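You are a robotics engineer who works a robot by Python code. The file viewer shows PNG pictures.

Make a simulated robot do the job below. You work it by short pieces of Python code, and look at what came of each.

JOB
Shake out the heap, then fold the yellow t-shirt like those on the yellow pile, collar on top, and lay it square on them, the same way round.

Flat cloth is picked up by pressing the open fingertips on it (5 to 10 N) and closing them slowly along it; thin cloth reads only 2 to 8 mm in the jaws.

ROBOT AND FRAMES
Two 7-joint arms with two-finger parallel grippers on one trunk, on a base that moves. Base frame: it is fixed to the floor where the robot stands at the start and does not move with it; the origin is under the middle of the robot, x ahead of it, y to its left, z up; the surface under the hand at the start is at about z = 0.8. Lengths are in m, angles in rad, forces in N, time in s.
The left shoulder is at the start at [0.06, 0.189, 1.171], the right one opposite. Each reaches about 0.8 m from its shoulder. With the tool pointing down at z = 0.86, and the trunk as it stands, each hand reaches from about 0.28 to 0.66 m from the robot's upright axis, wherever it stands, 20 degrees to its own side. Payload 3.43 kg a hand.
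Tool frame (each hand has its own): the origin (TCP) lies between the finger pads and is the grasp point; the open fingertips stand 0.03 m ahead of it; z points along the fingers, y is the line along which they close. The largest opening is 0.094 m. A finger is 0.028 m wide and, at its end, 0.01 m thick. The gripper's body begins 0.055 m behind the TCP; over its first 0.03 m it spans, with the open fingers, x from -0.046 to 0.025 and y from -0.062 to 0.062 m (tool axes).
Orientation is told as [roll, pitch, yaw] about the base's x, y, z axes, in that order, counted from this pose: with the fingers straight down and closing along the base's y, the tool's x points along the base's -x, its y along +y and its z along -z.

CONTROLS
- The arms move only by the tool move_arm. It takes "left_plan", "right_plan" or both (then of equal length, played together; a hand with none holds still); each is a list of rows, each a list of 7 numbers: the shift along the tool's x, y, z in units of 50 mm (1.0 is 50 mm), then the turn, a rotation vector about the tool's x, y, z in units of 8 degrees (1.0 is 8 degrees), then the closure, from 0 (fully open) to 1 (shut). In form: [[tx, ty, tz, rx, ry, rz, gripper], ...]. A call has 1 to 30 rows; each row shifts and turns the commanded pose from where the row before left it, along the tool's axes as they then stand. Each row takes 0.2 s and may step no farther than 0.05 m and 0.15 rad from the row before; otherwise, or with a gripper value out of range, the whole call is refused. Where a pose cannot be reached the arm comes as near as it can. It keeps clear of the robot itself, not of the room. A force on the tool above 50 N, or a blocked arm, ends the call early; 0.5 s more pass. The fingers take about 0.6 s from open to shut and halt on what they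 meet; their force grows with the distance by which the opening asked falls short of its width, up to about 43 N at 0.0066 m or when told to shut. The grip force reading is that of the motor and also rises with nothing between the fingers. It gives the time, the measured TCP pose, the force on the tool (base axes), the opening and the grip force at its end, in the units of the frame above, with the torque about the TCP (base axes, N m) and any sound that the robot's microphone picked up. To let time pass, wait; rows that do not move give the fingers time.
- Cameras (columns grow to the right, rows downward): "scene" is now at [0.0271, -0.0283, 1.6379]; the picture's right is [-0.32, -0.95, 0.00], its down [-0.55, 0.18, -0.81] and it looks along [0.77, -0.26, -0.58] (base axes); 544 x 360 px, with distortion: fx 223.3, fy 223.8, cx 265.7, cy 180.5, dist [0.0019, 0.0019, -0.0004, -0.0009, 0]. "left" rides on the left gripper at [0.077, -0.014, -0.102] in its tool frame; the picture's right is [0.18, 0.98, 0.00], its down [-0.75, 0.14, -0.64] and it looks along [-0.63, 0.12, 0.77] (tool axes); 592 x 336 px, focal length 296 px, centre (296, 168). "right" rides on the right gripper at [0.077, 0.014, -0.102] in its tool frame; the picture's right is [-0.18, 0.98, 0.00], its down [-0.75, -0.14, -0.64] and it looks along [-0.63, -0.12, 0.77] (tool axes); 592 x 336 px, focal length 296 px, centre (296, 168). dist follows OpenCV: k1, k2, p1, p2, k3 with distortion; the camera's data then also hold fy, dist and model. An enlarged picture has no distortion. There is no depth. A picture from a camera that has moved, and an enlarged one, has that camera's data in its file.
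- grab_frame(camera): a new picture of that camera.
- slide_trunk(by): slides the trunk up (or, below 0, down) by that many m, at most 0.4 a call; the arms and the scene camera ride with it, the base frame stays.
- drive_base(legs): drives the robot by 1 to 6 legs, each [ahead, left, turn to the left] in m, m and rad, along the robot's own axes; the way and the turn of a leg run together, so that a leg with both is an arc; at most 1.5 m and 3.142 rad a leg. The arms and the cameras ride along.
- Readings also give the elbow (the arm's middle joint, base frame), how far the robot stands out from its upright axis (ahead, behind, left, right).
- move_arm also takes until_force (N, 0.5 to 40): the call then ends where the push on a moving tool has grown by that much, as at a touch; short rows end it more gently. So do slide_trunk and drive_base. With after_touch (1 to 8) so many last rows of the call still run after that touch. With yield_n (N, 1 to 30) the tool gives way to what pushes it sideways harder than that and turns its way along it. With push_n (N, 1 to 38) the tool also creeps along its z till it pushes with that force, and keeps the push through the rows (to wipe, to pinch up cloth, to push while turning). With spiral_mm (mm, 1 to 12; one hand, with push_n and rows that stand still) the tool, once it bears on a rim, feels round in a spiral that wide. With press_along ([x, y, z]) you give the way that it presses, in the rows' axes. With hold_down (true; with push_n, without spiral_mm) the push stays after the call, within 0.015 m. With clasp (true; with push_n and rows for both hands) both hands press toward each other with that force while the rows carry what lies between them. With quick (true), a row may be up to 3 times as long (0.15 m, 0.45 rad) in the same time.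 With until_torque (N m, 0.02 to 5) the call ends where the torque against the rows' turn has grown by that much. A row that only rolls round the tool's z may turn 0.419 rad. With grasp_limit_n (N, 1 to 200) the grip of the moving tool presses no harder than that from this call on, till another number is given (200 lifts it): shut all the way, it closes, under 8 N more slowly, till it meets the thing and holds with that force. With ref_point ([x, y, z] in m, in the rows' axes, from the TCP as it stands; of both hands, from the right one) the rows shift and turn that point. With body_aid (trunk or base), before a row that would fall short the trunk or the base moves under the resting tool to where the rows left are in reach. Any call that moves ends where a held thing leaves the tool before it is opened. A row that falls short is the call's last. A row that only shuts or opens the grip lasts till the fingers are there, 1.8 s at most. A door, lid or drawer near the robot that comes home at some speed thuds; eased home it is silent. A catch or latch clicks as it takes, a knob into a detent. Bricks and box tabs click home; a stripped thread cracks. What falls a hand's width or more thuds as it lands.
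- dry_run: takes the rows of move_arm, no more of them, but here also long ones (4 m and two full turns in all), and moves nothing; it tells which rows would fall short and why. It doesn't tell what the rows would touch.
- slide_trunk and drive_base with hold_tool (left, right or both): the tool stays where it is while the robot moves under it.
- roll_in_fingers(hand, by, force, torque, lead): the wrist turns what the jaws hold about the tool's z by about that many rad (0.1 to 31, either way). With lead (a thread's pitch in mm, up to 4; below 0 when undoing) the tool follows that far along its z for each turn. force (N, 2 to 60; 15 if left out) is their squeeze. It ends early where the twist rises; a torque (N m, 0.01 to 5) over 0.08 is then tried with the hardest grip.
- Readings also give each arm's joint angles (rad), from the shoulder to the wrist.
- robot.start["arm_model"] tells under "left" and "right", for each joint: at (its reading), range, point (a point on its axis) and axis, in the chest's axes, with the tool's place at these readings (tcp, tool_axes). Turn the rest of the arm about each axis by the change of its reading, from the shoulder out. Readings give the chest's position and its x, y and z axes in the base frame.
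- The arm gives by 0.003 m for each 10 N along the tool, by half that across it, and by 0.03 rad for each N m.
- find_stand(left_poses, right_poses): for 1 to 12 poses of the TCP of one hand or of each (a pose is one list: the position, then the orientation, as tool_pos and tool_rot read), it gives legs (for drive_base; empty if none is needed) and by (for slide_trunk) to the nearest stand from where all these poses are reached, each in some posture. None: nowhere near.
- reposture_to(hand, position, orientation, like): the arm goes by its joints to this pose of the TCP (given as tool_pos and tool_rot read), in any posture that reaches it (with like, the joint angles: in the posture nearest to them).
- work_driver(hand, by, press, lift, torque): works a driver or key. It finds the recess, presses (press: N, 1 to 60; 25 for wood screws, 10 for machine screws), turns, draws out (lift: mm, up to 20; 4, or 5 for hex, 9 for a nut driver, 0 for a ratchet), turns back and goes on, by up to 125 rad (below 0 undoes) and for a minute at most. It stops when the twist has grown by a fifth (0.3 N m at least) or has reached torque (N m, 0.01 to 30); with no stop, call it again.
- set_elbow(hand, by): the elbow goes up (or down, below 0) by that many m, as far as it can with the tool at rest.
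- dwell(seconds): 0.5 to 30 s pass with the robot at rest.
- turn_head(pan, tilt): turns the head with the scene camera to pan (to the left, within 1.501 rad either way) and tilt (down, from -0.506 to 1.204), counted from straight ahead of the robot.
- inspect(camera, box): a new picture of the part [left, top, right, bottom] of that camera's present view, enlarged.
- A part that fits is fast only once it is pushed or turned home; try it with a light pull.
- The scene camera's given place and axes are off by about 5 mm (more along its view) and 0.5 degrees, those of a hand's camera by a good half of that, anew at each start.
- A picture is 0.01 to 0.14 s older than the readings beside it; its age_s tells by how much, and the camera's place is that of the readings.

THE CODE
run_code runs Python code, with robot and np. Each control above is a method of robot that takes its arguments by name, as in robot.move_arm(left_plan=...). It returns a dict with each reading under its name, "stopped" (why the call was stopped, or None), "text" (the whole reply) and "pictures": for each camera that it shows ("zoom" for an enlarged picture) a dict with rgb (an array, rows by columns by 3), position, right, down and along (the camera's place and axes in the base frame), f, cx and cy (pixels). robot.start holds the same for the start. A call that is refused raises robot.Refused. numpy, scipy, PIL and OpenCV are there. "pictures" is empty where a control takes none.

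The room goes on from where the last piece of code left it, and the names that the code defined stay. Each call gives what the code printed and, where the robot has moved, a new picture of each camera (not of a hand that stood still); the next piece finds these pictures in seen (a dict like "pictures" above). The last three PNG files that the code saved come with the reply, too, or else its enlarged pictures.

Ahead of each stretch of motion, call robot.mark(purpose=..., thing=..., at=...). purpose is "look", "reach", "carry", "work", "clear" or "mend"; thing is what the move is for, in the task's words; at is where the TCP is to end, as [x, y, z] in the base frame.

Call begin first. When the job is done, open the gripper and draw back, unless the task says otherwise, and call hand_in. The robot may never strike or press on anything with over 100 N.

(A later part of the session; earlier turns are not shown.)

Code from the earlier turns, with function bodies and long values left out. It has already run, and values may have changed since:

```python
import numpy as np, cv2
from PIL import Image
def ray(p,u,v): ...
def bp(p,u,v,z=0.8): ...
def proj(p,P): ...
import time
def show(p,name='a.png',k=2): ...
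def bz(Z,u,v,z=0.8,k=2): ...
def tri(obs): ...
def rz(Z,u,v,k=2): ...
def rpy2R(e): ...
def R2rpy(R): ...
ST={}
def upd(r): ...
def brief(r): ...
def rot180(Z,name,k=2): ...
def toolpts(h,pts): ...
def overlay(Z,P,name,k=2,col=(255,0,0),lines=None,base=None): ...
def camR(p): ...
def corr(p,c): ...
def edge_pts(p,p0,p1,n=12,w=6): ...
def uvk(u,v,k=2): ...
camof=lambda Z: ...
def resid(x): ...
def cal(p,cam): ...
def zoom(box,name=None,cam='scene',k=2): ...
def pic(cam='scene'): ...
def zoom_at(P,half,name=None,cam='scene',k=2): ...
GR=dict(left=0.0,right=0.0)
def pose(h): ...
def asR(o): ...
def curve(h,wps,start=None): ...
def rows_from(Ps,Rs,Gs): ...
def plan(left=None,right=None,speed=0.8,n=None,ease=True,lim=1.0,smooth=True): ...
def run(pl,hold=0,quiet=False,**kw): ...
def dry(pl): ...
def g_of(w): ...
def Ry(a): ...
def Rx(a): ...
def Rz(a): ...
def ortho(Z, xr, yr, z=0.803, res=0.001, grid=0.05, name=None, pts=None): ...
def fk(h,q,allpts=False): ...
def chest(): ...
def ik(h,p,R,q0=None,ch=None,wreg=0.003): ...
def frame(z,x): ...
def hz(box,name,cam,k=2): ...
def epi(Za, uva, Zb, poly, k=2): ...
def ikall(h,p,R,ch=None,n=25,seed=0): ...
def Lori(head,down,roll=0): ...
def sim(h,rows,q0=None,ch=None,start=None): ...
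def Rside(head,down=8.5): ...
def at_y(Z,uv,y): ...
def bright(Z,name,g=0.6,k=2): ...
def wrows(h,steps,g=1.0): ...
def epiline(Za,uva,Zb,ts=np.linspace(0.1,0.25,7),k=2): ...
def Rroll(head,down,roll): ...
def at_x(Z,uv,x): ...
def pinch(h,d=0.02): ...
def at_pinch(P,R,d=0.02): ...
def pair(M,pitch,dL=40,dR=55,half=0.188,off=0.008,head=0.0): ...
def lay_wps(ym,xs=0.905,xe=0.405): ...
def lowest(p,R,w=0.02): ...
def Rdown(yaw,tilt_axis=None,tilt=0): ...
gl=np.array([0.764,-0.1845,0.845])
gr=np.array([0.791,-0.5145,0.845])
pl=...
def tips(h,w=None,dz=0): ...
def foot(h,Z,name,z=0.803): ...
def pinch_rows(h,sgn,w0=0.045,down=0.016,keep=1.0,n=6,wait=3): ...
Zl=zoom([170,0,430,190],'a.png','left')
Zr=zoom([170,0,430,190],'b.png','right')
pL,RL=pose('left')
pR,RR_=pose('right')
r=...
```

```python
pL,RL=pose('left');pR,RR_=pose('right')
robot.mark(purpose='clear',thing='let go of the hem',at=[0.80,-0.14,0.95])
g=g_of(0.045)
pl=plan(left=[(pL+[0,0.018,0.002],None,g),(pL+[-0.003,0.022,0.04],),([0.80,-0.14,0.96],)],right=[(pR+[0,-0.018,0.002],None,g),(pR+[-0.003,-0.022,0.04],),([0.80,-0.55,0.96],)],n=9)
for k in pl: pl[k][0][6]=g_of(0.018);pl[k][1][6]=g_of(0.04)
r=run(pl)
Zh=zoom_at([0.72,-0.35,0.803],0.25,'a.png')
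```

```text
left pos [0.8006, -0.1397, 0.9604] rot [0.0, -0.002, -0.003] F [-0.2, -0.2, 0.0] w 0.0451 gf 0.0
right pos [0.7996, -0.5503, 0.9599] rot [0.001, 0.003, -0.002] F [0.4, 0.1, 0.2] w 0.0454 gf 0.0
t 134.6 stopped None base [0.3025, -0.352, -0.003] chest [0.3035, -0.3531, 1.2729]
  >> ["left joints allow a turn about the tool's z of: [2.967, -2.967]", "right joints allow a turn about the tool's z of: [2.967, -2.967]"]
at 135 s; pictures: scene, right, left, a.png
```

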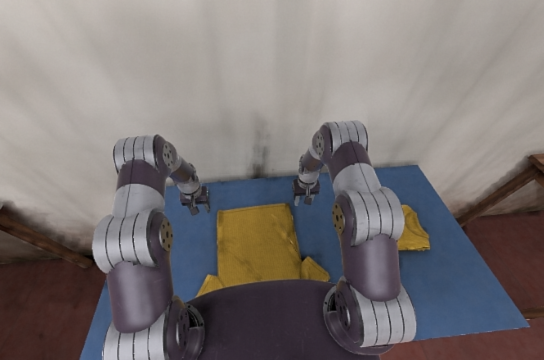

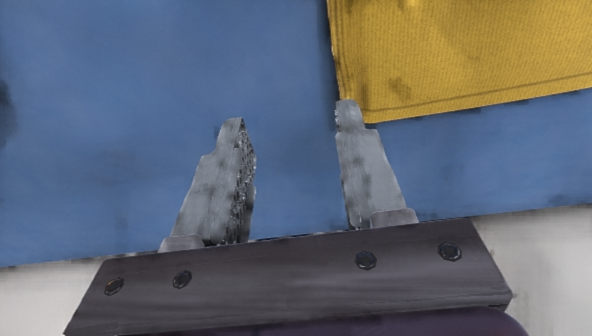

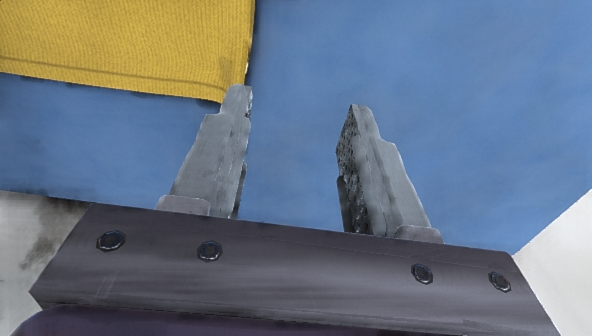

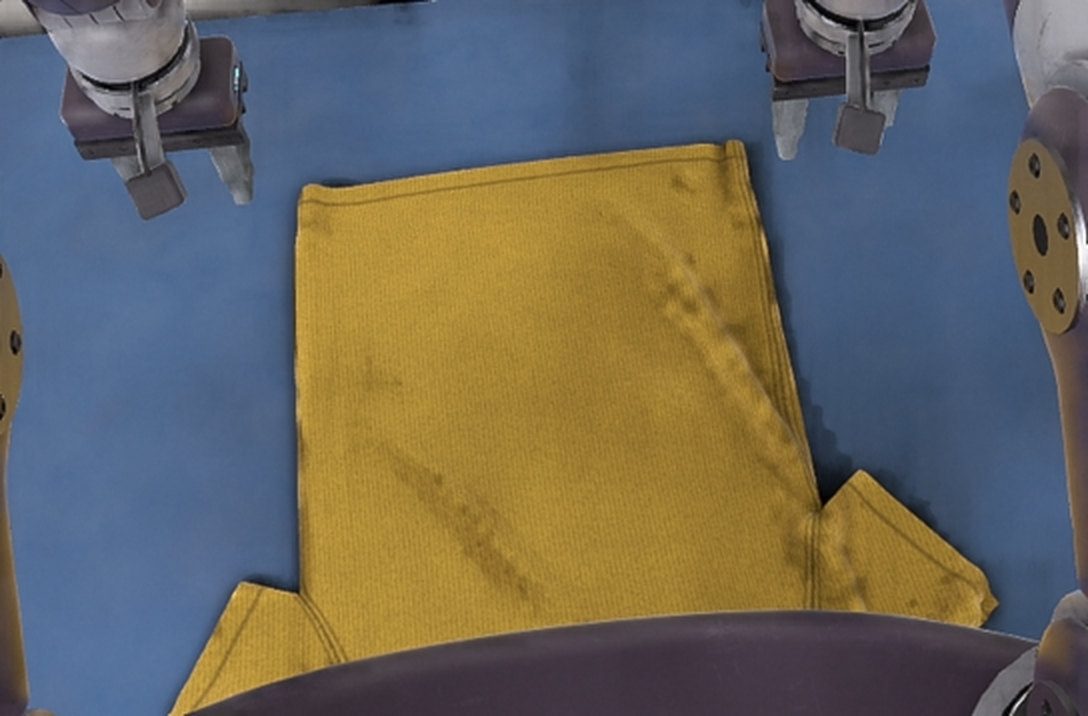

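```python
ortho(Zh,(0.48,0.92),(-0.68,-0.06),0.803,0.0006,name='a.png');
def chest_at(bx,by,hd,z=None):
    return np.array([bx,by,z or ST['chest position'][2]]),Rz(np.radians(hd))
def reach_table(h,pts,ch):
    out=[]
    for p_ in pts:
        rel=ch[1].T@(np.array(p_)-ch[0]);shy=0.189 if h=='left' else -0.189
        out.append((round(float(np.hypot(rel[0]-0.059,rel[1]-shy)),3),rel[:2].round(2).tolist()))
    return out
far=[(0.853,-0.185,0.83),(0.85,-0.29,0.84)];near=[(0.50,-0.13,0.83),(0.52,-0.41,0.84)]
for hd in (30,40,50):
    for bx,by in ((0.2,-0.5),(0.24,-0.5),(0.24,-0.56),(0.28,-0.5),(0.28,-0.58)):
        ch=chest_at(bx,by,hd);print(hd,bx,by,'R',reach_table('right',far,ch),'L',reach_table('left',near,ch))
```

```text
30 0.2 -0.5 R [(0.678, [0.72, -0.05]), (0.611, [0.67, -0.14])] L [(0.386, [0.44, 0.17]), (0.378, [0.32, -0.08])]
30 0.24 -0.5 R [(0.648, [0.69, -0.03]), (0.578, [0.63, -0.12])] L [(0.351, [0.41, 0.19]), (0.339, [0.29, -0.06])]
30 0.24 -0.56 R [(0.691, [0.72, 0.02]), (0.616, [0.66, -0.07])] L [(0.385, [0.44, 0.24]), (0.326, [0.32, -0.01])]
30 0.28 -0.5 R [(0.62, [0.65, -0.01]), (0.546, [0.6, -0.1])] L [(0.317, [0.38, 0.21]), (0.302, [0.25, -0.04])]
30 0.28 -0.58 R [(0.68, [0.69, 0.06]), (0.6, [0.64, -0.03])] L [(0.368, [0.42, 0.28]), (0.284, [0.29, 0.03])]
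40 0.2 -0.5 R [(0.644, [0.7, -0.18]), (0.578, [0.63, -0.26])] L [(0.42, [0.47, 0.09]), (0.407, [0.3, -0.14])]
40 0.24 -0.5 R [(0.614, [0.67, -0.15]), (0.545, [0.6, -0.23])] L [(0.385, [0.44, 0.12]), (0.368, [0.27, -0.11])]
40 0.24 -0.56 R [(0.657, [0.71, -0.11]), (0.582, [0.64, -0.19])] L [(0.417, [0.48, 0.16]), (0.358, [0.31, -0.07])]
40 0.28 -0.5 R [(0.586, [0.64, -0.13]), (0.513, [0.57, -0.21])] L [(0.351, [0.41, 0.14]), (0.33, [0.24, -0.09])]
40 0.28 -0.58 R [(0.646, [0.69, -0.07]), (0.566, [0.62, -0.14])] L [(0.399, [0.46, 0.2]), (0.317, [0.29, -0.02])]
50 0.2 -0.5 R [(0.612, [0.66, -0.3]), (0.548, [0.58, -0.36])] L [(0.455, [0.48, 0.01]), (0.434, [0.27, -0.19])]
50 0.24 -0.5 R [(0.582, [0.64, -0.27]), (0.514, [0.55, -0.33])] L [(0.419, [0.45, 0.04]), (0.394, [0.25, -0.16])]
50 0.24 -0.56 R [(0.624, [0.68, -0.23]), (0.55, [0.6, -0.29])] L [(0.452, [0.5, 0.08]), (0.387, [0.29, -0.12])]
50 0.28 -0.5 R [(0.553, [0.61, -0.24]), (0.482, [0.53, -0.3])] L [(0.385, [0.42, 0.07]), (0.355, [0.22, -0.13])]
50 0.28 -0.58 R [(0.612, [0.67, -0.19]), (0.533, [0.59, -0.25])] L [(0.433, [0.49, 0.12]), (0.347, [0.28, -0.07])]
at 135 s; pictures: a.png
```

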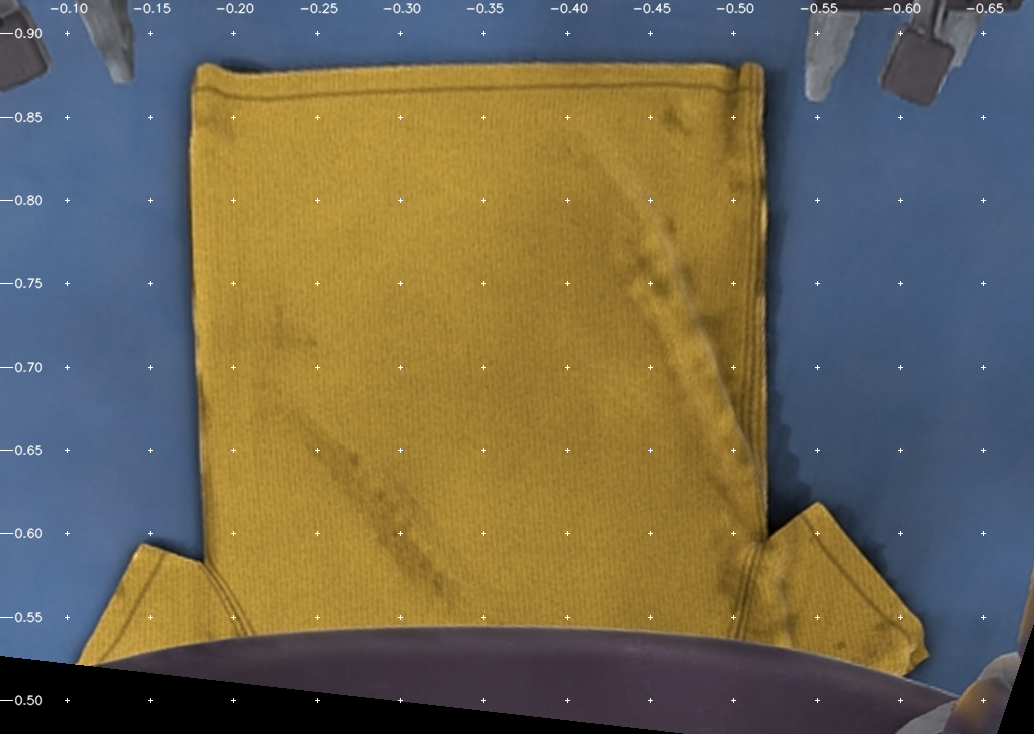

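```python
def tip_pose(tip,R): return np.array(tip,float)-0.03*R[:,2],R
def to_here(stand,pR_):
    bx,by,hd=stand;c,C=chest();T=C@Rz(-np.radians(hd));p_,R_=pR_
    q=T@(np.array(p_)-np.array([bx,by,c[2]]))+c
    return q,T@R_
def fold_keys(start,end,yaw,tilt_end,sgn,apex=0.85,zt=0.803,ze=0.815):
    """fingertip path on an arc; sgn=+1 for the +y side"""
    s_=np.array(start);e=np.array(end);rad=np.linalg.norm(e-s_)/2;out=[]
    for a in (0,35,70,105,140,165,180):
        u=(1-np.cos(np.radians(a)))/2;xy=s_+u*(e-s_);z=zt+u*(ze-zt)+apex*rad*np.sin(np.radians(a))
        R=Rx(np.radians(sgn*tilt_end*max(0,(a-50)/130)))@Rdown(yaw)
        out.append(tip_pose([xy[0],xy[1],z],R))
    return out
def long_dry(keys):
    pl={}
    for h,ks in keys.items():
        p,R=pose(h);Ps=[p]+[k[0] for k in ks];Rs=[R]+[k[1] for k in ks]
        pl[h+'_plan']=rows_from(Ps,Rs,[0.5]*len(Ps))
    return robot.dry_run(**pl)['text']
def test_fold(stand,farh,nearh,fk_,nk_):
    K={}
    for h,ks in((farh,fk_),(nearh,nk_)):
        ks=[(ks[0][0]+[0,0,0.1],ks[0][1])]+ks+[(ks[-1][0]+[0,0,0.08],ks[-1][1])]
        K[h]=[to_here(stand,k) for k in ks]
    return long_dry(K)
for yawn in (0,):
  fk_=fold_keys((0.845,-0.202),(0.845,-0.297),0,25,1);nk_=fold_keys((0.51,-0.135),(0.51,-0.372),yawn,30,1)
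  print(fk_[-1][1][:,2])
  for stand in ((0.29,-0.16,-20),(0.29,-0.2,-20),(0.29,-0.14,-30),(0.27,-0.17,-30),(0.29,-0.2,-30),(0.27,-0.13,-40),(0.32,-0.2,-10)):
    print(stand,test_fold(stand,'left','right',fk_,nk_)[:260])
  for stand in ((0.28,-0.46,45),(0.28,-0.44,35),(0.29,-0.40,25),(0.27,-0.48,55)):
    print(stand,test_fold(stand,'right','left',fk_,nk_)[:260])
```

```text
[ 0.      0.4226 -0.9063]
(0.29, -0.16, -20) left hand would fall short: row 2, 6, 7, 8, 9 (row 2: the arm would meet the other arm; short by 0.081 m and 0.0 rad; the last pose is in reach with the trunk moved by -0.1 m; with body_aid the robot looks for a place from which the rows are in reach)
(0.29, -0.2, -20) left hand would fall short: row 2, 6, 7, 8, 9 (row 2: the arm would meet the other arm; short by 0.058 m and 0.0 rad; another posture of the arm reaches the last pose; with body_aid the robot looks for a place from which the rows are in reach)
right hand would
(0.29, -0.14, -30) left hand would fall short: row 6, 7, 8, 9 (row 6: joint 6 at its end (1 is at the shoulder); short by 0.007 m and 0.035 rad; another posture of the arm reaches the last pose; with body_aid the robot looks for a place from which the rows are in reach)
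right ha
(0.27, -0.17, -30) left hand would fall short: row 6, 7, 8, 9 (row 6: joint 6 at its end (1 is at the shoulder); short by 0.004 m and 0.017 rad; another posture of the arm reaches the last pose; with body_aid the robot looks for a place from which the rows are in reach)
right ha
(0.29, -0.2, -30) left hand would fall short: row 8, 9 (row 8: joint 3, 6 at its end (1 is at the shoulder); short by 0.012 m and 0.052 rad; another posture of the arm reaches the last pose; with body_aid the robot looks for a place from which the rows are in reach)
right hand 
(0.27, -0.13, -40) left hand would fall short: row 7, 8, 9 (row 7: joint 6 at its end (1 is at the shoulder); short by 0.019 m and 0.087 rad; another posture of the arm reaches the last pose; with body_aid the robot looks for a place from which the rows are in reach)
right hand 
(0.32, -0.2, -10) left hand would fall short: row 1, 6, 7, 8, 9 (row 1: the arm would meet the other arm; short by 0.008 m and 0.017 rad; the last pose is in reach with the trunk moved by -0.05 m; with body_aid the robot looks for a place from which the rows are in reach)
right
(0.28, -0.46, 45) left hand would fall short: row 6, 7, 8, 9 (row 6: the arm would meet the robot's body; short by 0.016 m and 0.035 rad; the last pose is in reach with the trunk moved by -0.55 m; with body_aid the robot looks for a place from which the rows are in reach)
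(0.28, -0.44, 35) left hand would fall short: row 6, 7, 8, 9 (row 6: the arm would meet the other arm; short by 0.01 m and 0.017 rad; the last pose is in reach with the trunk moved by -0.5 m; with body_aid the robot looks for a place from which the rows are in reach)
(0.29, -0.4, 25) left hand would fall short: row 6, 7, 8, 9 (row 6: the arm would meet the robot's body; short by 0.025 m and 0.052 rad; the last pose is in reach with the trunk moved by -0.5 m; with body_aid the robot looks for a place from which the rows are in reach)
(0.27, -0.48, 55) left hand would fall short: row 6, 7, 8, 9 (row 6: the arm would meet the robot's body; short by 0.018 m and 0.035 rad; the last pose is in reach with the trunk moved by -0.55 m; with body_aid the robot looks for a place from which the rows are in reach)
at 135 s; pictures: scene
```

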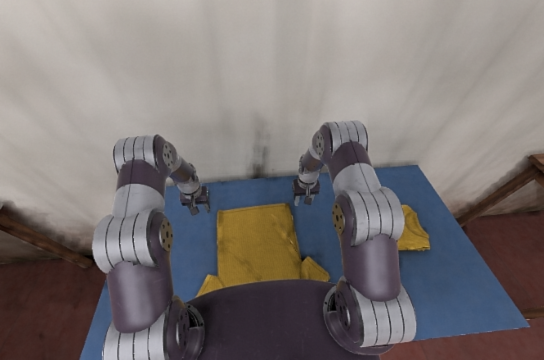

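```python
def to_here(stand,pR_):
    bx,by,hd=stand[:3];c,C=chest();T=C@Rz(-np.radians(hd));p_,R_=pR_
    z=stand[3] if len(stand)>3 else c[2]
    return T@(np.array(p_)-np.array([bx,by,z]))+c,T@R_
import re
def score(txt):
    if 'every row' in txt: return 'OK'
    return ' | '.join('%s %s: %s'%(m[0][0],m[1],m[2][:60]) for m in re.findall(r'(left|right) hand would fall short: row ([\d, ]+) \(row \d+: ([^;]*; short by [\d.]+)',txt))
fk_=fold_keys((0.835,-0.202),(0.835,-0.297),0,20,1);nk_=fold_keys((0.515,-0.135),(0.515,-0.372),0,10,1)
t0=time.time()
for stand in ((0.27,-0.49,45,1.27),(0.25,-0.48,45,1.27),(0.25,-0.50,50,1.27),(0.27,-0.52,55,1.27),(0.25,-0.53,55,1.22),(0.25,-0.51,45,1.2),(0.27,-0.5,40,1.22),(0.24,-0.55,62,1.22),(0.28,-0.47,45,1.32),(0.27,-0.50,55,1.32)):
    print(stand,score(test_fold(stand,'right','left',fk_,nk_)),round(time.time()-t0))
```

```text
(0.27, -0.49, 45, 1.27) OK 0
(0.25, -0.48, 45, 1.27) r 2: joint 6 at its end (1 is at the shoulder); short by 0.017 0
(0.25, -0.5, 50, 1.27) r 2: joint 6 at its end (1 is at the shoulder); short by 0.009 1
(0.27, -0.52, 55, 1.27) OK 1
(0.25, -0.53, 55, 1.22) OK 1
(0.25, -0.51, 45, 1.2) r 1, 2, 3: joint 6 at its end (1 is at the shoulder); short by 0.018 1
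(0.27, -0.5, 40, 1.22) r 1, 2, 3: joint 6 at its end (1 is at the shoulder); short by 0.009 1
(0.24, -0.55, 62, 1.22) OK 1
(0.28, -0.47, 45, 1.32) OK 2
(0.27, -0.5, 55, 1.32) OK 2
at 135 s; pictures: scene
```

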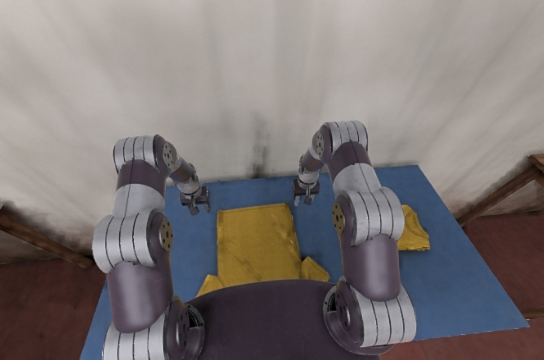

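```python
import os
fs=sorted(os.listdir('.'));print([f for f in fs if 'zoom' not in f])
```

```text
['.link', '.mark', '.new', '.shown', 'a.png', 'b.png', 'c.png', 'now.json', 'pics', 'printed.txt', 'z.png']
at 135 s; pictures: none, as the robot has not moved
```

```python
fs=sorted(os.listdir('pics'));print([f for f in fs if 'right' in f or 'left' in f])
```

```text
['000_left.json', '000_left.png', '000_right.json', '000_right.png', '001_left.json', '001_left.png', '001_right.json', '001_right.png', '008_left.json', '008_left.png', '008_right.json', '008_right.png', '010_left.json', '010_left.png', '010_right.json', '010_right.png', '024_left.json', '024_left.png', '024_right.json', '024_right.png', '044_left.json', '044_left.png', '044_right.json', '044_right.png', '046_left.json', '046_left.png', '046_right.json', '046_right.png', '056_left.json', '056_left.png', '056_right.json', '056_right.png', '058_left.json', '058_left.png', '060_left.json', '060_left.png', '060_right.json', '060_right.png', '063_left.json', '063_left.png', '063_right.json', '063_right.png', '066_left.json', '066_left.png', '066_right.json', '066_right.png', '068_left.json', '068_left.png', '068_right.json', '068_right.png', '077_right.json', '077_right.png', '079_left.json', '079_left.png', '079_right.json', '079_right.png', '091_left.json', '091_left.png', '091_right.json', '091_right.png', '097_left.json', '097_left.png', '097_right.json', '097_right.png', '099_left.json', '099_left.png', '099_right.json', '099_right.png', '101_left.json', '101_left.png', '101_right.json', '101_right.png', '112_left.json', '112_left.png', '112_right.json', '112_right.png', '115_left.json', '115_left.png', '115_right.json', '115_right.png', '125_left.json', '125_left.png', '125_right.json', '125_right.png',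 '131_left.json', '131_left.png', '131_right.json', '131_right.png', '136_left.json', '136_left.png', '136_right.json', '136_right.png', '139_left.json', '139_left.png', '139_right.json', '139_right.png', '141_left.json', '141_left.png', '141_right.json', '141_right.png', '152_left.json', '152_left.png', '152_right.json', '152_right.png', '162_left.json', '162_left.png', '162_right.json', '162_right.png', '164_left.json', '164_left.png', '164_right.json', '164_right.png', '173_left.json', '173_left.png', '173_right.json', '173_right.png', '177_left.json', '177_left.png', '177_right.json', '177_right.png', '181_left.json', '181_left.png', '181_right.json', '181_right.png', '186_left.json', '186_left.png', '186_right.json', '186_right.png', '189_left.json', '189_left.png', '189_right.json', '189_right.png', '193_left.json', '193_left.png', '193_right.json', '193_right.png', '197_left.json', '197_left.png', '197_right.json', '197_right.png', '201_left.json', '201_left.png', '201_right.json', '201_right.png', '204_left.json', '204_left.png', '204_right.json', '204_right.png', '209_left.json', '209_left.png', '209_right.json', '209_right.png', '214_left.json', '214_left.png', '214_right.json', '214_right.png', '217_left.json', '217_left.png', '218_right.json', '218_right.png', '223_left.json', '223_left.png', '223_right.json', '223_right.png', '228_left.json', '228_left.png', '228_right.json', '228_right.png', '232_left.json', '232_left.png', '232_right.json', '232_right.png', '238_left.json', '238_left.png', '238_right.json', '238_right.png', '242_left.json', '242_left.png', '242_right.json', '242_right.png', '246_left.json', '246_left.png', '246_right.json', '246_right.png', '250_left.json', '250_left.png', '250_right.json', '250_right.png', '254_left.json', '254_left.png',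 '254_right.json', '254_right.png', '258_left.json', '258_left.png', '258_right.json', '258_right.png', '270_left.json', '270_left.png', '270_right.json', '270_right.png', '281_left.json', '281_left.png', '281_right.json', '281_right.png']
at 135 s; pictures: none, as the robot has not moved
```

```python
import json
def load(nm):
    d=json.load(open('pics/'+nm+'.json'));d={k:(np.array(v) if isinstance(v,list) else v) for k,v in d.items()}
    d['rgb']=np.array(Image.open('pics/'+nm+'.png').convert('RGB'));return d
hits=[]
for f in fs:
    if f.endswith('.json') and ('left' in f or 'right' in f):
        d=load(f[:-5]);n_=int(f[:3])
        b=(0.271,-0.491) if n_<215 else (0.155,-0.37)
        P=np.array([[b[0]-0.12,b[1],z] for z in (0.3,0.6,0.8,1.0)]);uv=proj(d,P);dep=(P-d['position'])@d['along']
        ok=(dep>0)&(uv[:,0]>0)&(uv[:,0]<592)&(uv[:,1]>0)&(uv[:,1]<230)
        if ok.any() and n_>50: hits.append(f[:-5]);print(f,d['position'],uv.round().tolist())
```

```text
164_right.json [ 0.7566 -0.5663  1.5307] [[169.0, 68.0], [124.0, 72.0], [75.0, 77.0], [-7.0, 84.0]]
173_right.json [ 0.7566 -0.5663  1.5307] [[169.0, 68.0], [124.0, 72.0], [75.0, 77.0], [-7.0, 84.0]]
177_right.json [ 0.7564 -0.5662  1.5307] [[168.0, 66.0], [122.0, 70.0], [73.0, 75.0], [-10.0, 82.0]]
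181_right.json [ 0.7565 -0.5663  1.5306] [[168.0, 66.0], [122.0, 70.0], [73.0, 75.0], [-10.0, 82.0]]
186_right.json [ 0.7565 -0.5661  1.5308] [[169.0, 66.0], [123.0, 70.0], [74.0, 75.0], [-8.0, 82.0]]
189_right.json [ 0.7568 -0.5657  1.5306] [[169.0, 66.0], [124.0, 71.0], [75.0, 75.0], [-8.0, 83.0]]
at 135 s; pictures: none, as the robot has not moved
```

```python
d=load('164_right');im=(255*(d['rgb'][0:220,0:260]/255.)**0.55).astype(np.uint8);show(im,'a.png',4)
d2=load('001_left')
for uv in ((85,25),(123,29),(149,103),(100,118)):
    print(uv,[ (at_x(d,uv,x_)-[0.271,-0.491,0]).round(3).tolist() for x_ in ()],end='')
    o,dd=ray(d,*uv)
    print([(o+dd*(0.271+x_-o[0])/dd[0]-[0.271,-0.491,0]).round(3).tolist() for x_ in (-0.07,-0.1,-0.14)])
```

```text
(85, 25) [][[-0.07, 0.112, 0.757], [-0.1, 0.122, 0.716], [-0.14, 0.135, 0.66]]
(123, 29) [][[-0.07, 0.114, 0.603], [-0.1, 0.124, 0.553], [-0.14, 0.137, 0.486]]
(149, 103) [][[-0.07, -0.106, 0.614], [-0.1, -0.108, 0.565], [-0.14, -0.11, 0.499]]
(100, 118) [][[-0.07, -0.108, 0.842], [-0.1, -0.109, 0.804], [-0.14, -0.112, 0.755]]
at 135 s; pictures: a.png
```

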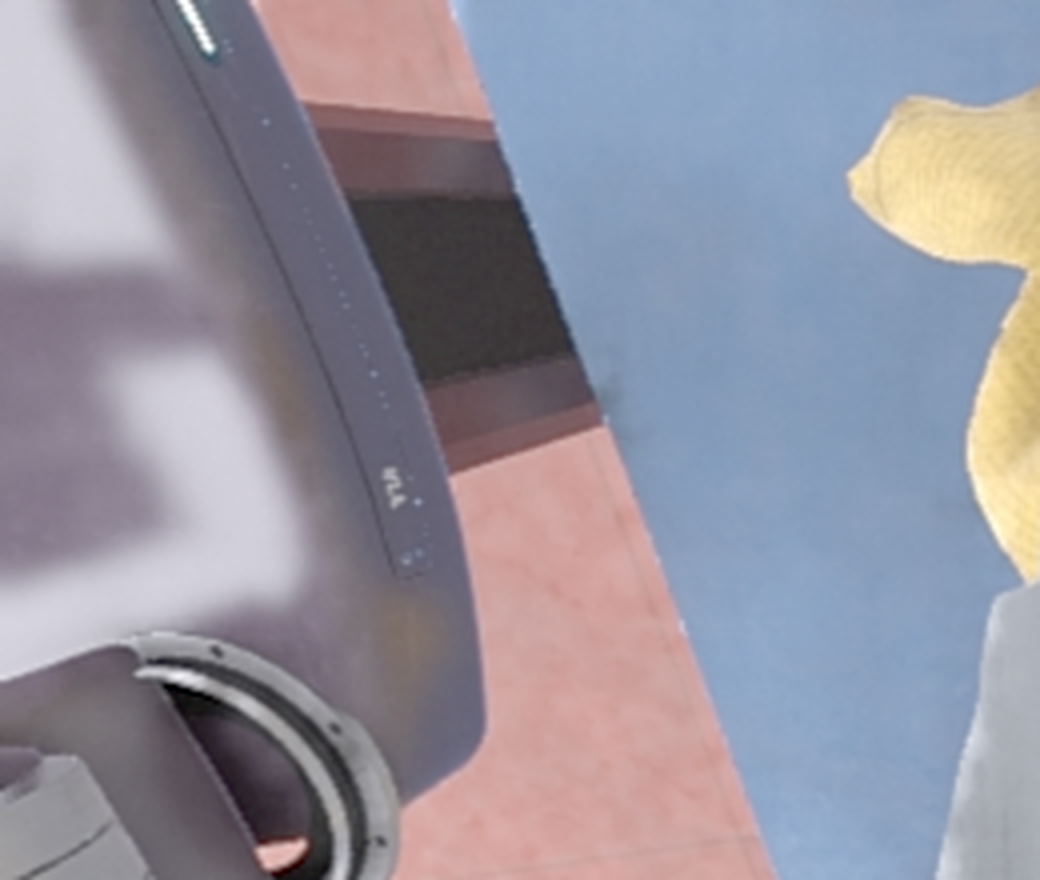

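```python
fk_=fold_keys((0.835,-0.202),(0.835,-0.297),0,20,1);nk_=fold_keys((0.515,-0.135),(0.515,-0.372),0,10,1)
for hd,bx in ((35,0.282),(40,0.271),(45,0.26),(50,0.25)):
    for by in (-0.45,-0.465,-0.48,-0.495):
        print((bx,by,hd),score(test_fold((bx,by,hd),'right','left',fk_,nk_)))
```

```text
(0.282, -0.45, 35) OK
(0.282, -0.465, 35) r 2: joint 6 at its end (1 is at the shoulder); short by 0.018
(0.282, -0.48, 35) r 2, 3: joint 6 at its end (1 is at the shoulder); short by 0.07
(0.282, -0.495, 35) r 1, 2, 3: joint 6 at its end (1 is at the shoulder); short by 0.012
(0.271, -0.45, 40) OK
(0.271, -0.465, 40) OK
(0.271, -0.48, 40) r 2: joint 6 at its end (1 is at the shoulder); short by 0.021
(0.271, -0.495, 40) r 2, 3: joint 6 at its end (1 is at the shoulder); short by 0.08
(0.26, -0.45, 45) OK
(0.26, -0.465, 45) OK
(0.26, -0.48, 45) OK
(0.26, -0.495, 45) r 2, 3: joint 6 at its end (1 is at the shoulder); short by 0.03
(0.25, -0.45, 50) l 8: the arm would meet the robot's body; short by 0.014
(0.25, -0.465, 50) OK
(0.25, -0.48, 50) OK
(0.25, -0.495, 50) OK
at 135 s; pictures: scene
```

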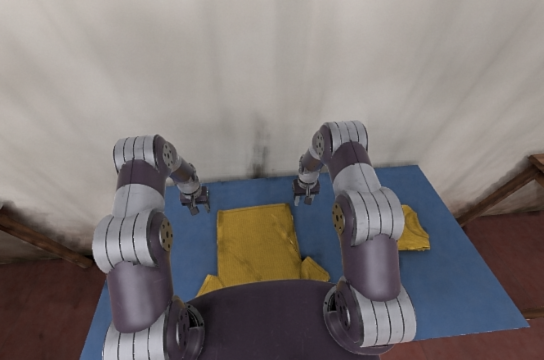

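```python
def arc_leg(goal,frm=None):
    x,y,h=frm or ST['robot x, y, heading'];th=np.radians(goal[2])-h
    d=Rz(-h-th/2)[:2,:2]@np.array([goal[0]-x,goal[1]-y])/np.sinc(th/2/np.pi)
    return [float(d[0]),float(d[1]),float(th)]
robot.mark(purpose='reach',thing='left sleeve and hem corner of the yellow t-shirt',at=[0.835,-0.19,0.83])
leg=arc_leg((0.258,-0.463,44));print(leg)
r=upd(robot.drive_base(legs=[leg]));brief(r)
Zh=zoom_at([0.62,-0.28,0.803],0.26,'b.png')
ortho(Zh,(0.34,0.92),(-0.66,-0.04),0.803,0.0007,name='a.png');
```

```text
[-0.08479596048593016, -0.08854822655722674, 0.770944870877505]
left pos [0.4651, 0.0372, 0.9599] rot [0.0, 0.0, 0.77] F [0.0, -0.2, 0.1] w 0.0451 gf 0.0
right pos [0.7513, -0.2572, 0.96] rot [0.0, 0.005, 0.773] F [0.1, 0.1, 0.1] w 0.0454 gf 0.1
t 137.0 stopped None base [0.2586, -0.467, 0.767] chest [0.2584, -0.4628, 1.2729]
at 137 s; pictures: scene, right, left, b.png, a.png
```

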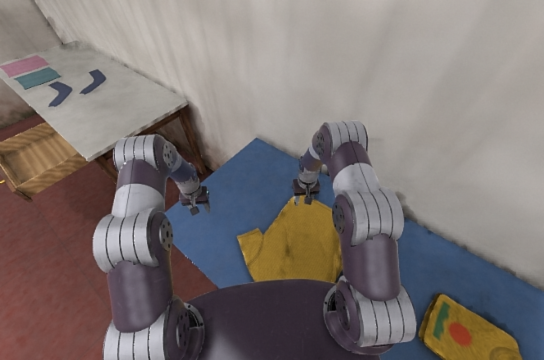

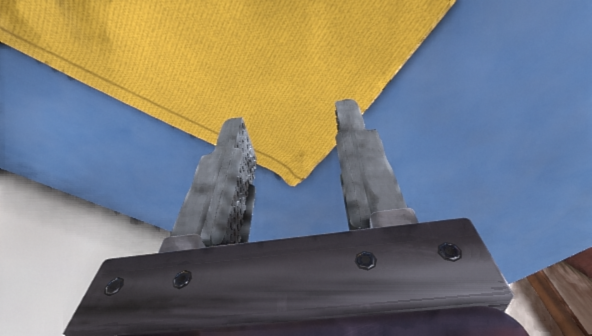

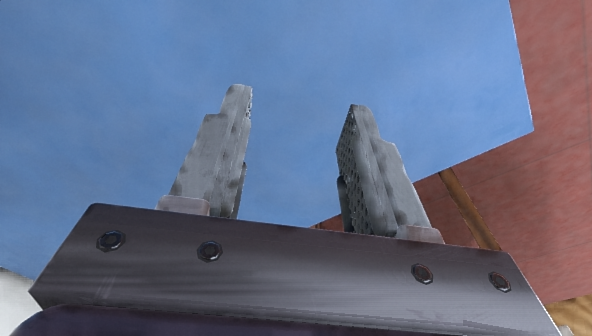

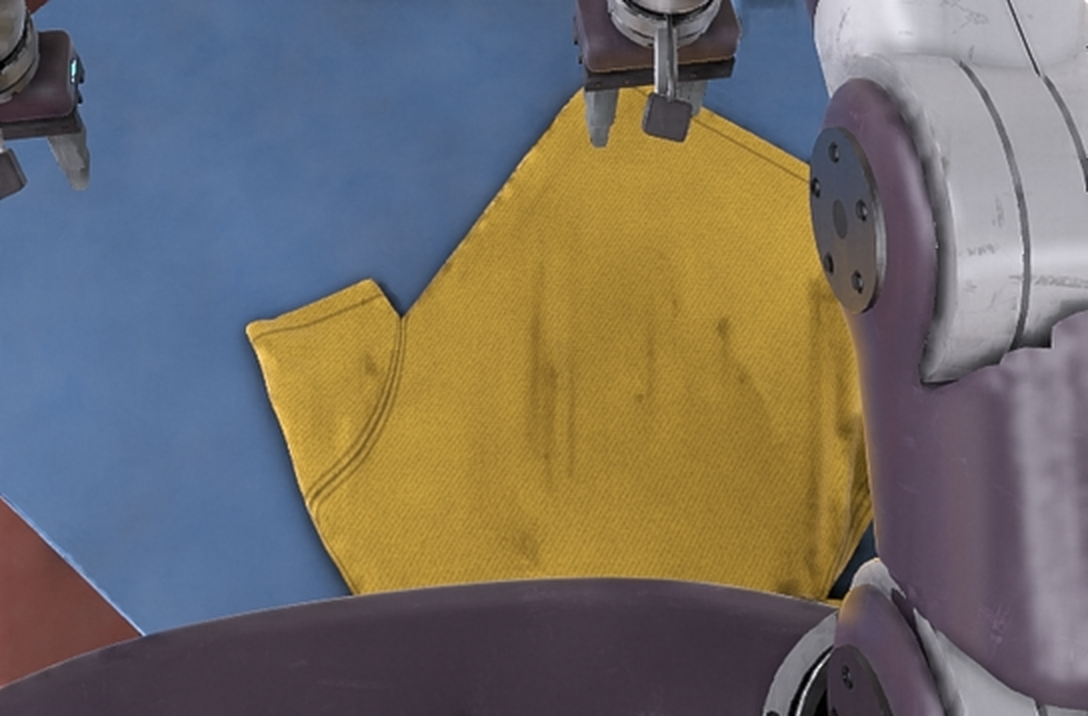

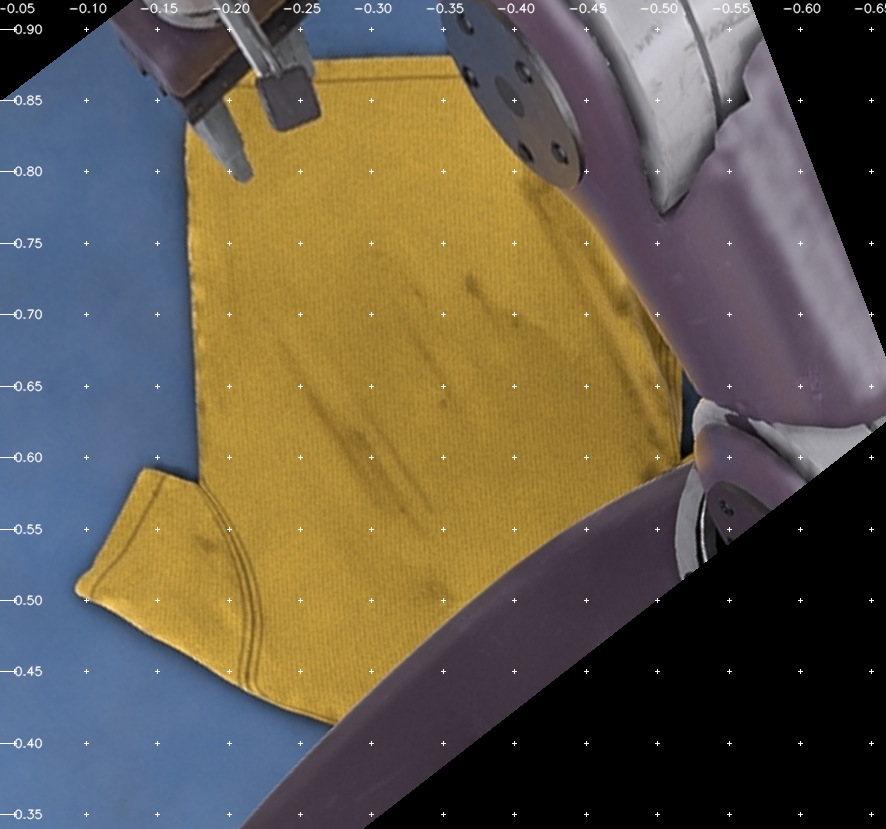

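```python
gl=np.array([0.510,-0.1035,0.852]);gr=np.array([0.838,-0.181,0.852])
pl=plan(left=[([0.503,-0.08,0.895],Rdown(8)),(gl,Rdown(0))],right=[([0.825,-0.192,0.895],Rdown(8)),(gr,Rdown(0))],speed=0.85)
d=dry(pl)
if 'every row' in d['text']:
    r=run(pl)
    Zl=zoom([170,0,430,190],None,'left');Zr=zoom([170,0,430,190],None,'right')
    foot('left',Zl,'a.png');foot('right',Zr,'b.png')
```

```text
8 rows: every row is in reach
left pos [0.5103, -0.1045, 0.8525] rot [0.002, -0.003, 0.0] F [0.1, -0.3, 0.3] w 0.0451 gf 0.1
right pos [0.8373, -0.1828, 0.8518] rot [0.003, -0.004, 0.002] F [0.3, 0.7, 0.4] w 0.0454 gf 0.1
t 139.6 stopped None base [0.2586, -0.4669, 0.766] chest [0.2594, -0.4626, 1.2691]
  >> ["left joints allow a turn about the tool's z of: [2.443, -3.491]", "right joints allow a turn about the tool's z of: [0.0, 0.0]"]
at 140 s; pictures: scene, right, left, a.png, b.png
```

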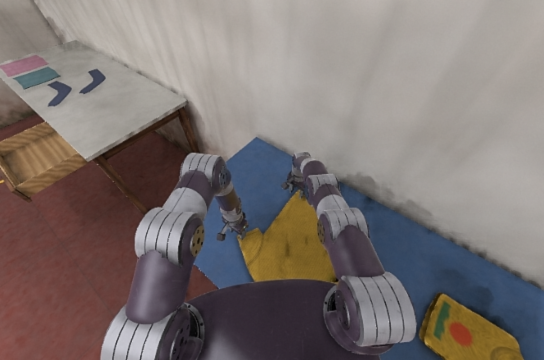

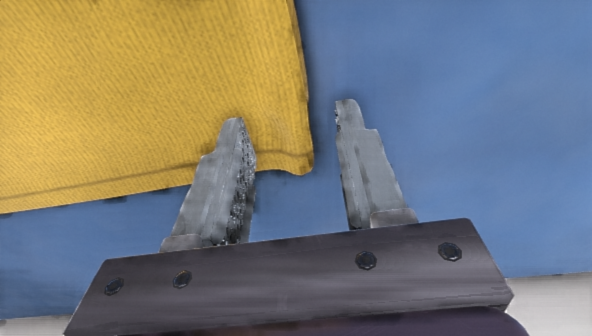

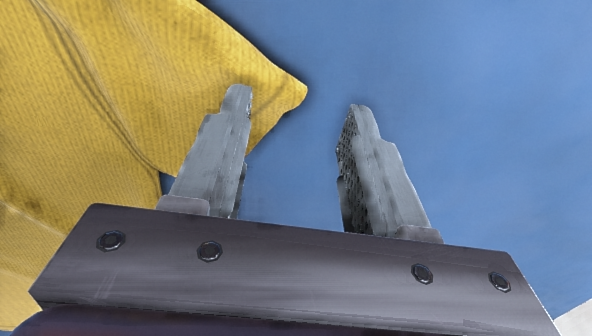

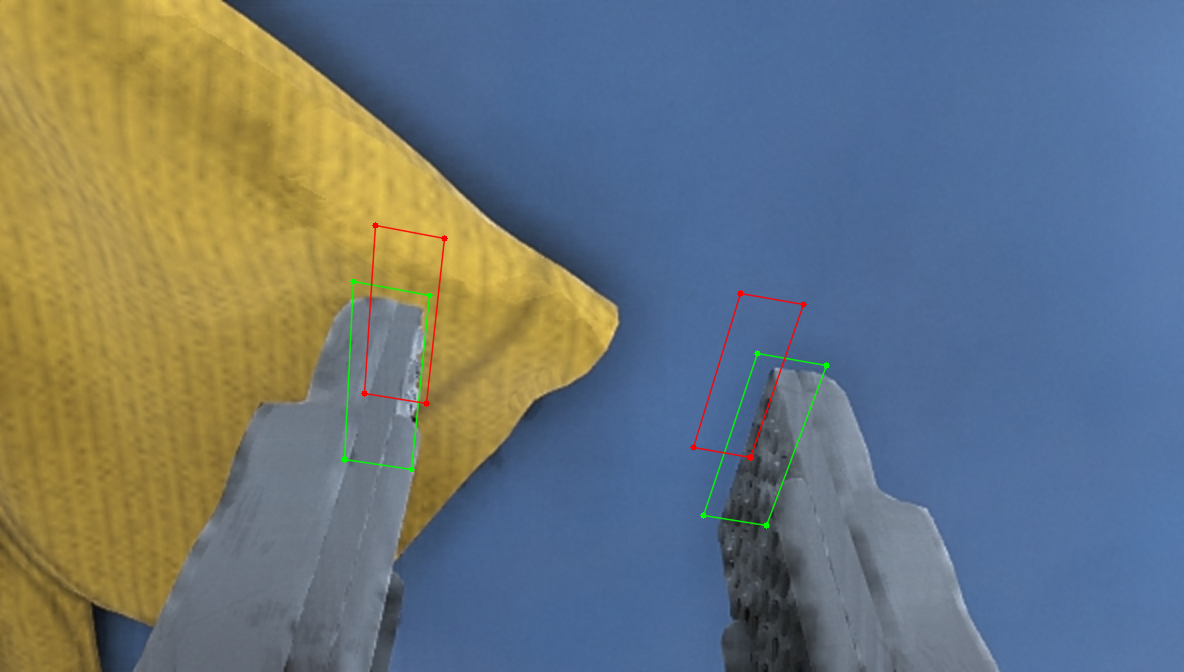

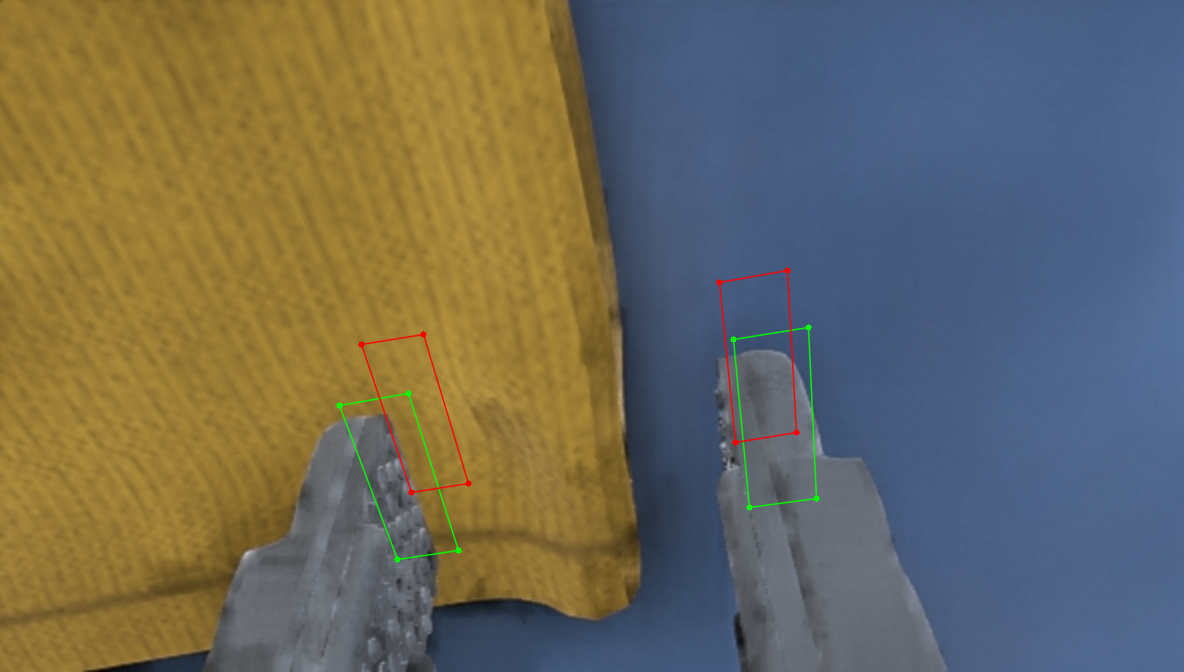

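```python
def pinch_rows(h,sgn,w0=0.045,down=0.016,keep=1.0,n=5,wait=2,dx=0.0,wend=0.013):
    g0=g_of(w0);rows=[[dx/0.05,0,down/0.05,0,0,0,g0]]+[[0,0,0,0,0,0,g0]]*wait
    sh=keep*sgn*(w0-0.006)/2/0.05;f=(w0-wend)/(w0-0.006)
    for i in range(n): rows.append([0,f*sh/n,0,0,0,0,g0+(g_of(wend)-g0)*(i+1)/n])
    rows+=[[0,(1-f)*sh,0,0,0,0,1.0],[0,0,0,0,0,0,1.0]]
    return rows
pl=dict(left_plan=pinch_rows('left',-1,down=0.018),right_plan=pinch_rows('right',-1,dx=0.007))
d=dry(pl)
r=run(pl,push_n=6)
Zl=zoom([170,0,430,190],'a.png','left');Zr=zoom([170,0,430,190],'b.png','right')
```

```text
10 rows: every row is in reach
left pos [0.5106, -0.1034, 0.8322] rot [0.0, -0.001, 0.0] F [0.0, -0.3, 1.7] w 0.0452 gf 0.3
right pos [0.8376, -0.1825, 0.8517] rot [0.003, -0.004, 0.002] F [0.3, 0.6, 0.1] w 0.0454 gf 0.0
t 140.3 stopped None base [0.2586, -0.4669, 0.766] chest [0.2598, -0.4623, 1.2692]
  >> ['right hand out of reach, approached as far as the arm can: row 1 (row 1: joint 6 at its end (1 is at the shoulder); short by 0.017 m and 0.0 rad)', "left joints allow a turn about the tool's z of: [2.443, -3.491]", "right joints allow a turn about the tool's z of: [2.269, -3.665]"]
at 140 s; pictures: scene, left, a.png, b.png
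```

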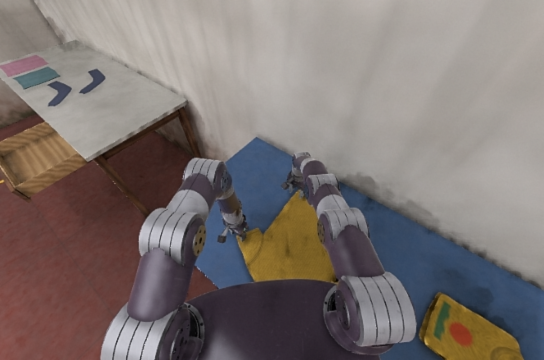

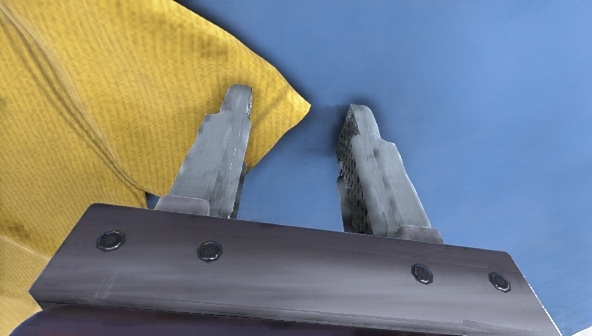

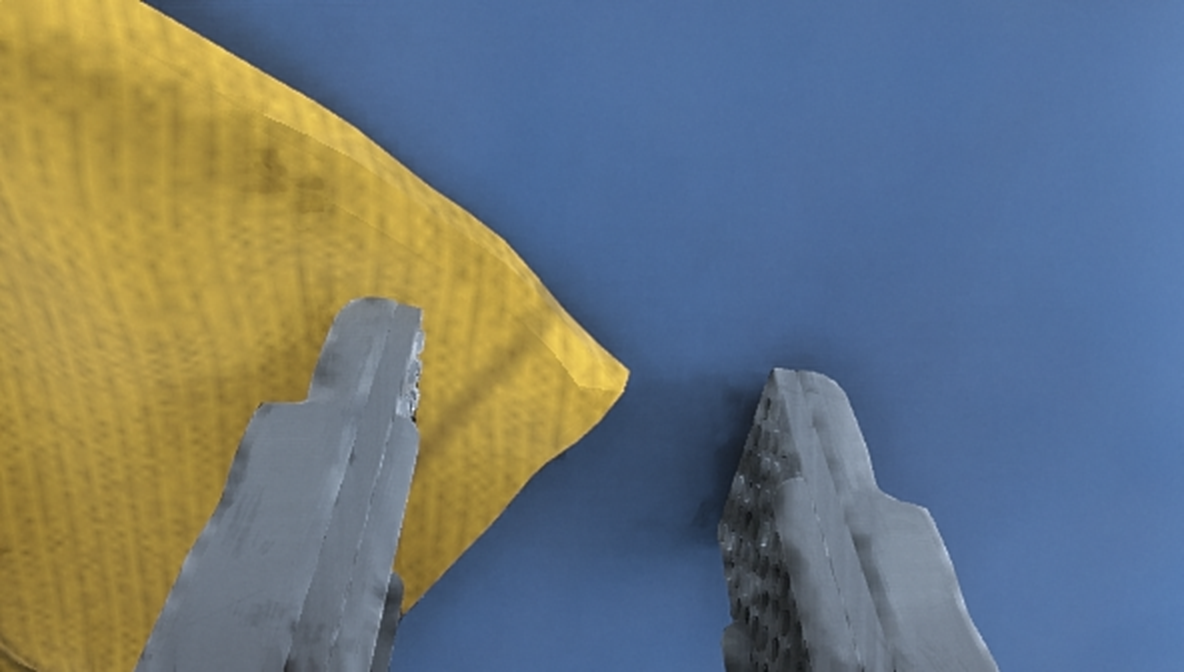

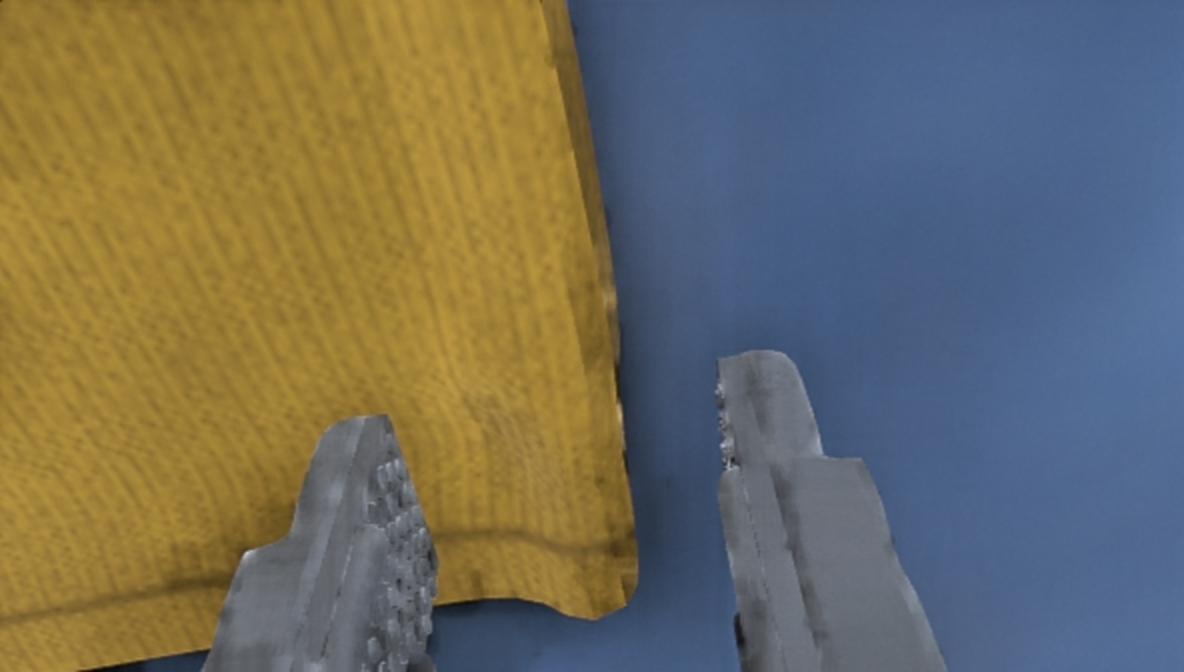

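```python
GR['left']=GR['right']=g_of(0.045)
r=run(plan(right=[([0.826,-0.1835,0.837],Rdown(0))],n=2));print(r['right_joint angles'])
pl=dict(left_plan=pinch_rows('left',-1,down=0.0,wait=1),right_plan=pinch_rows('right',-1,down=0.0,wait=1))
r=run(pl,push_n=6)
Zl=zoom([170,0,430,190],'a.png','left');Zr=zoom([170,0,430,190],'b.png','right')
```

```text
left pos [0.5104, -0.1036, 0.8325] rot [0.0, -0.003, 0.0] F [0.2, -0.2, 1.1] w 0.0451 gf 0.1
right pos [0.8248, -0.1833, 0.838] rot [-0.002, 0.003, 0.001] F [0.2, 0.1, -0.2] w 0.0454 gf 0.0
t 141.9 stopped None base [0.2586, -0.4669, 0.766] chest [0.2593, -0.4628, 1.2671]
  >> ["right joints allow a turn about the tool's z of: [2.094, -3.665]"]
[0.007, 1.716, 0.01, 0.513, 0.002, 0.904, 0.759]
left pos [0.5106, -0.1227, 0.8315] rot [0.003, 0.004, 0.0] F [0.5, 1.1, 4.9] w 0.0028 gf 8.6
right pos [0.8249, -0.2022, 0.8347] rot [-0.002, 0.0, -0.004] F [-0.2, 2.0, 5.3] w 0.0036 gf 10.6
t 144.0 stopped None base [0.2586, -0.4668, 0.766] chest [0.2586, -0.463, 1.2673]
  >> ["left joints allow a turn about the tool's z of: [2.443, -3.316]", "right joints allow a turn about the tool's z of: [2.269, -3.665]"]
at 144 s; pictures: scene, right, left, a.png, b.png
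```

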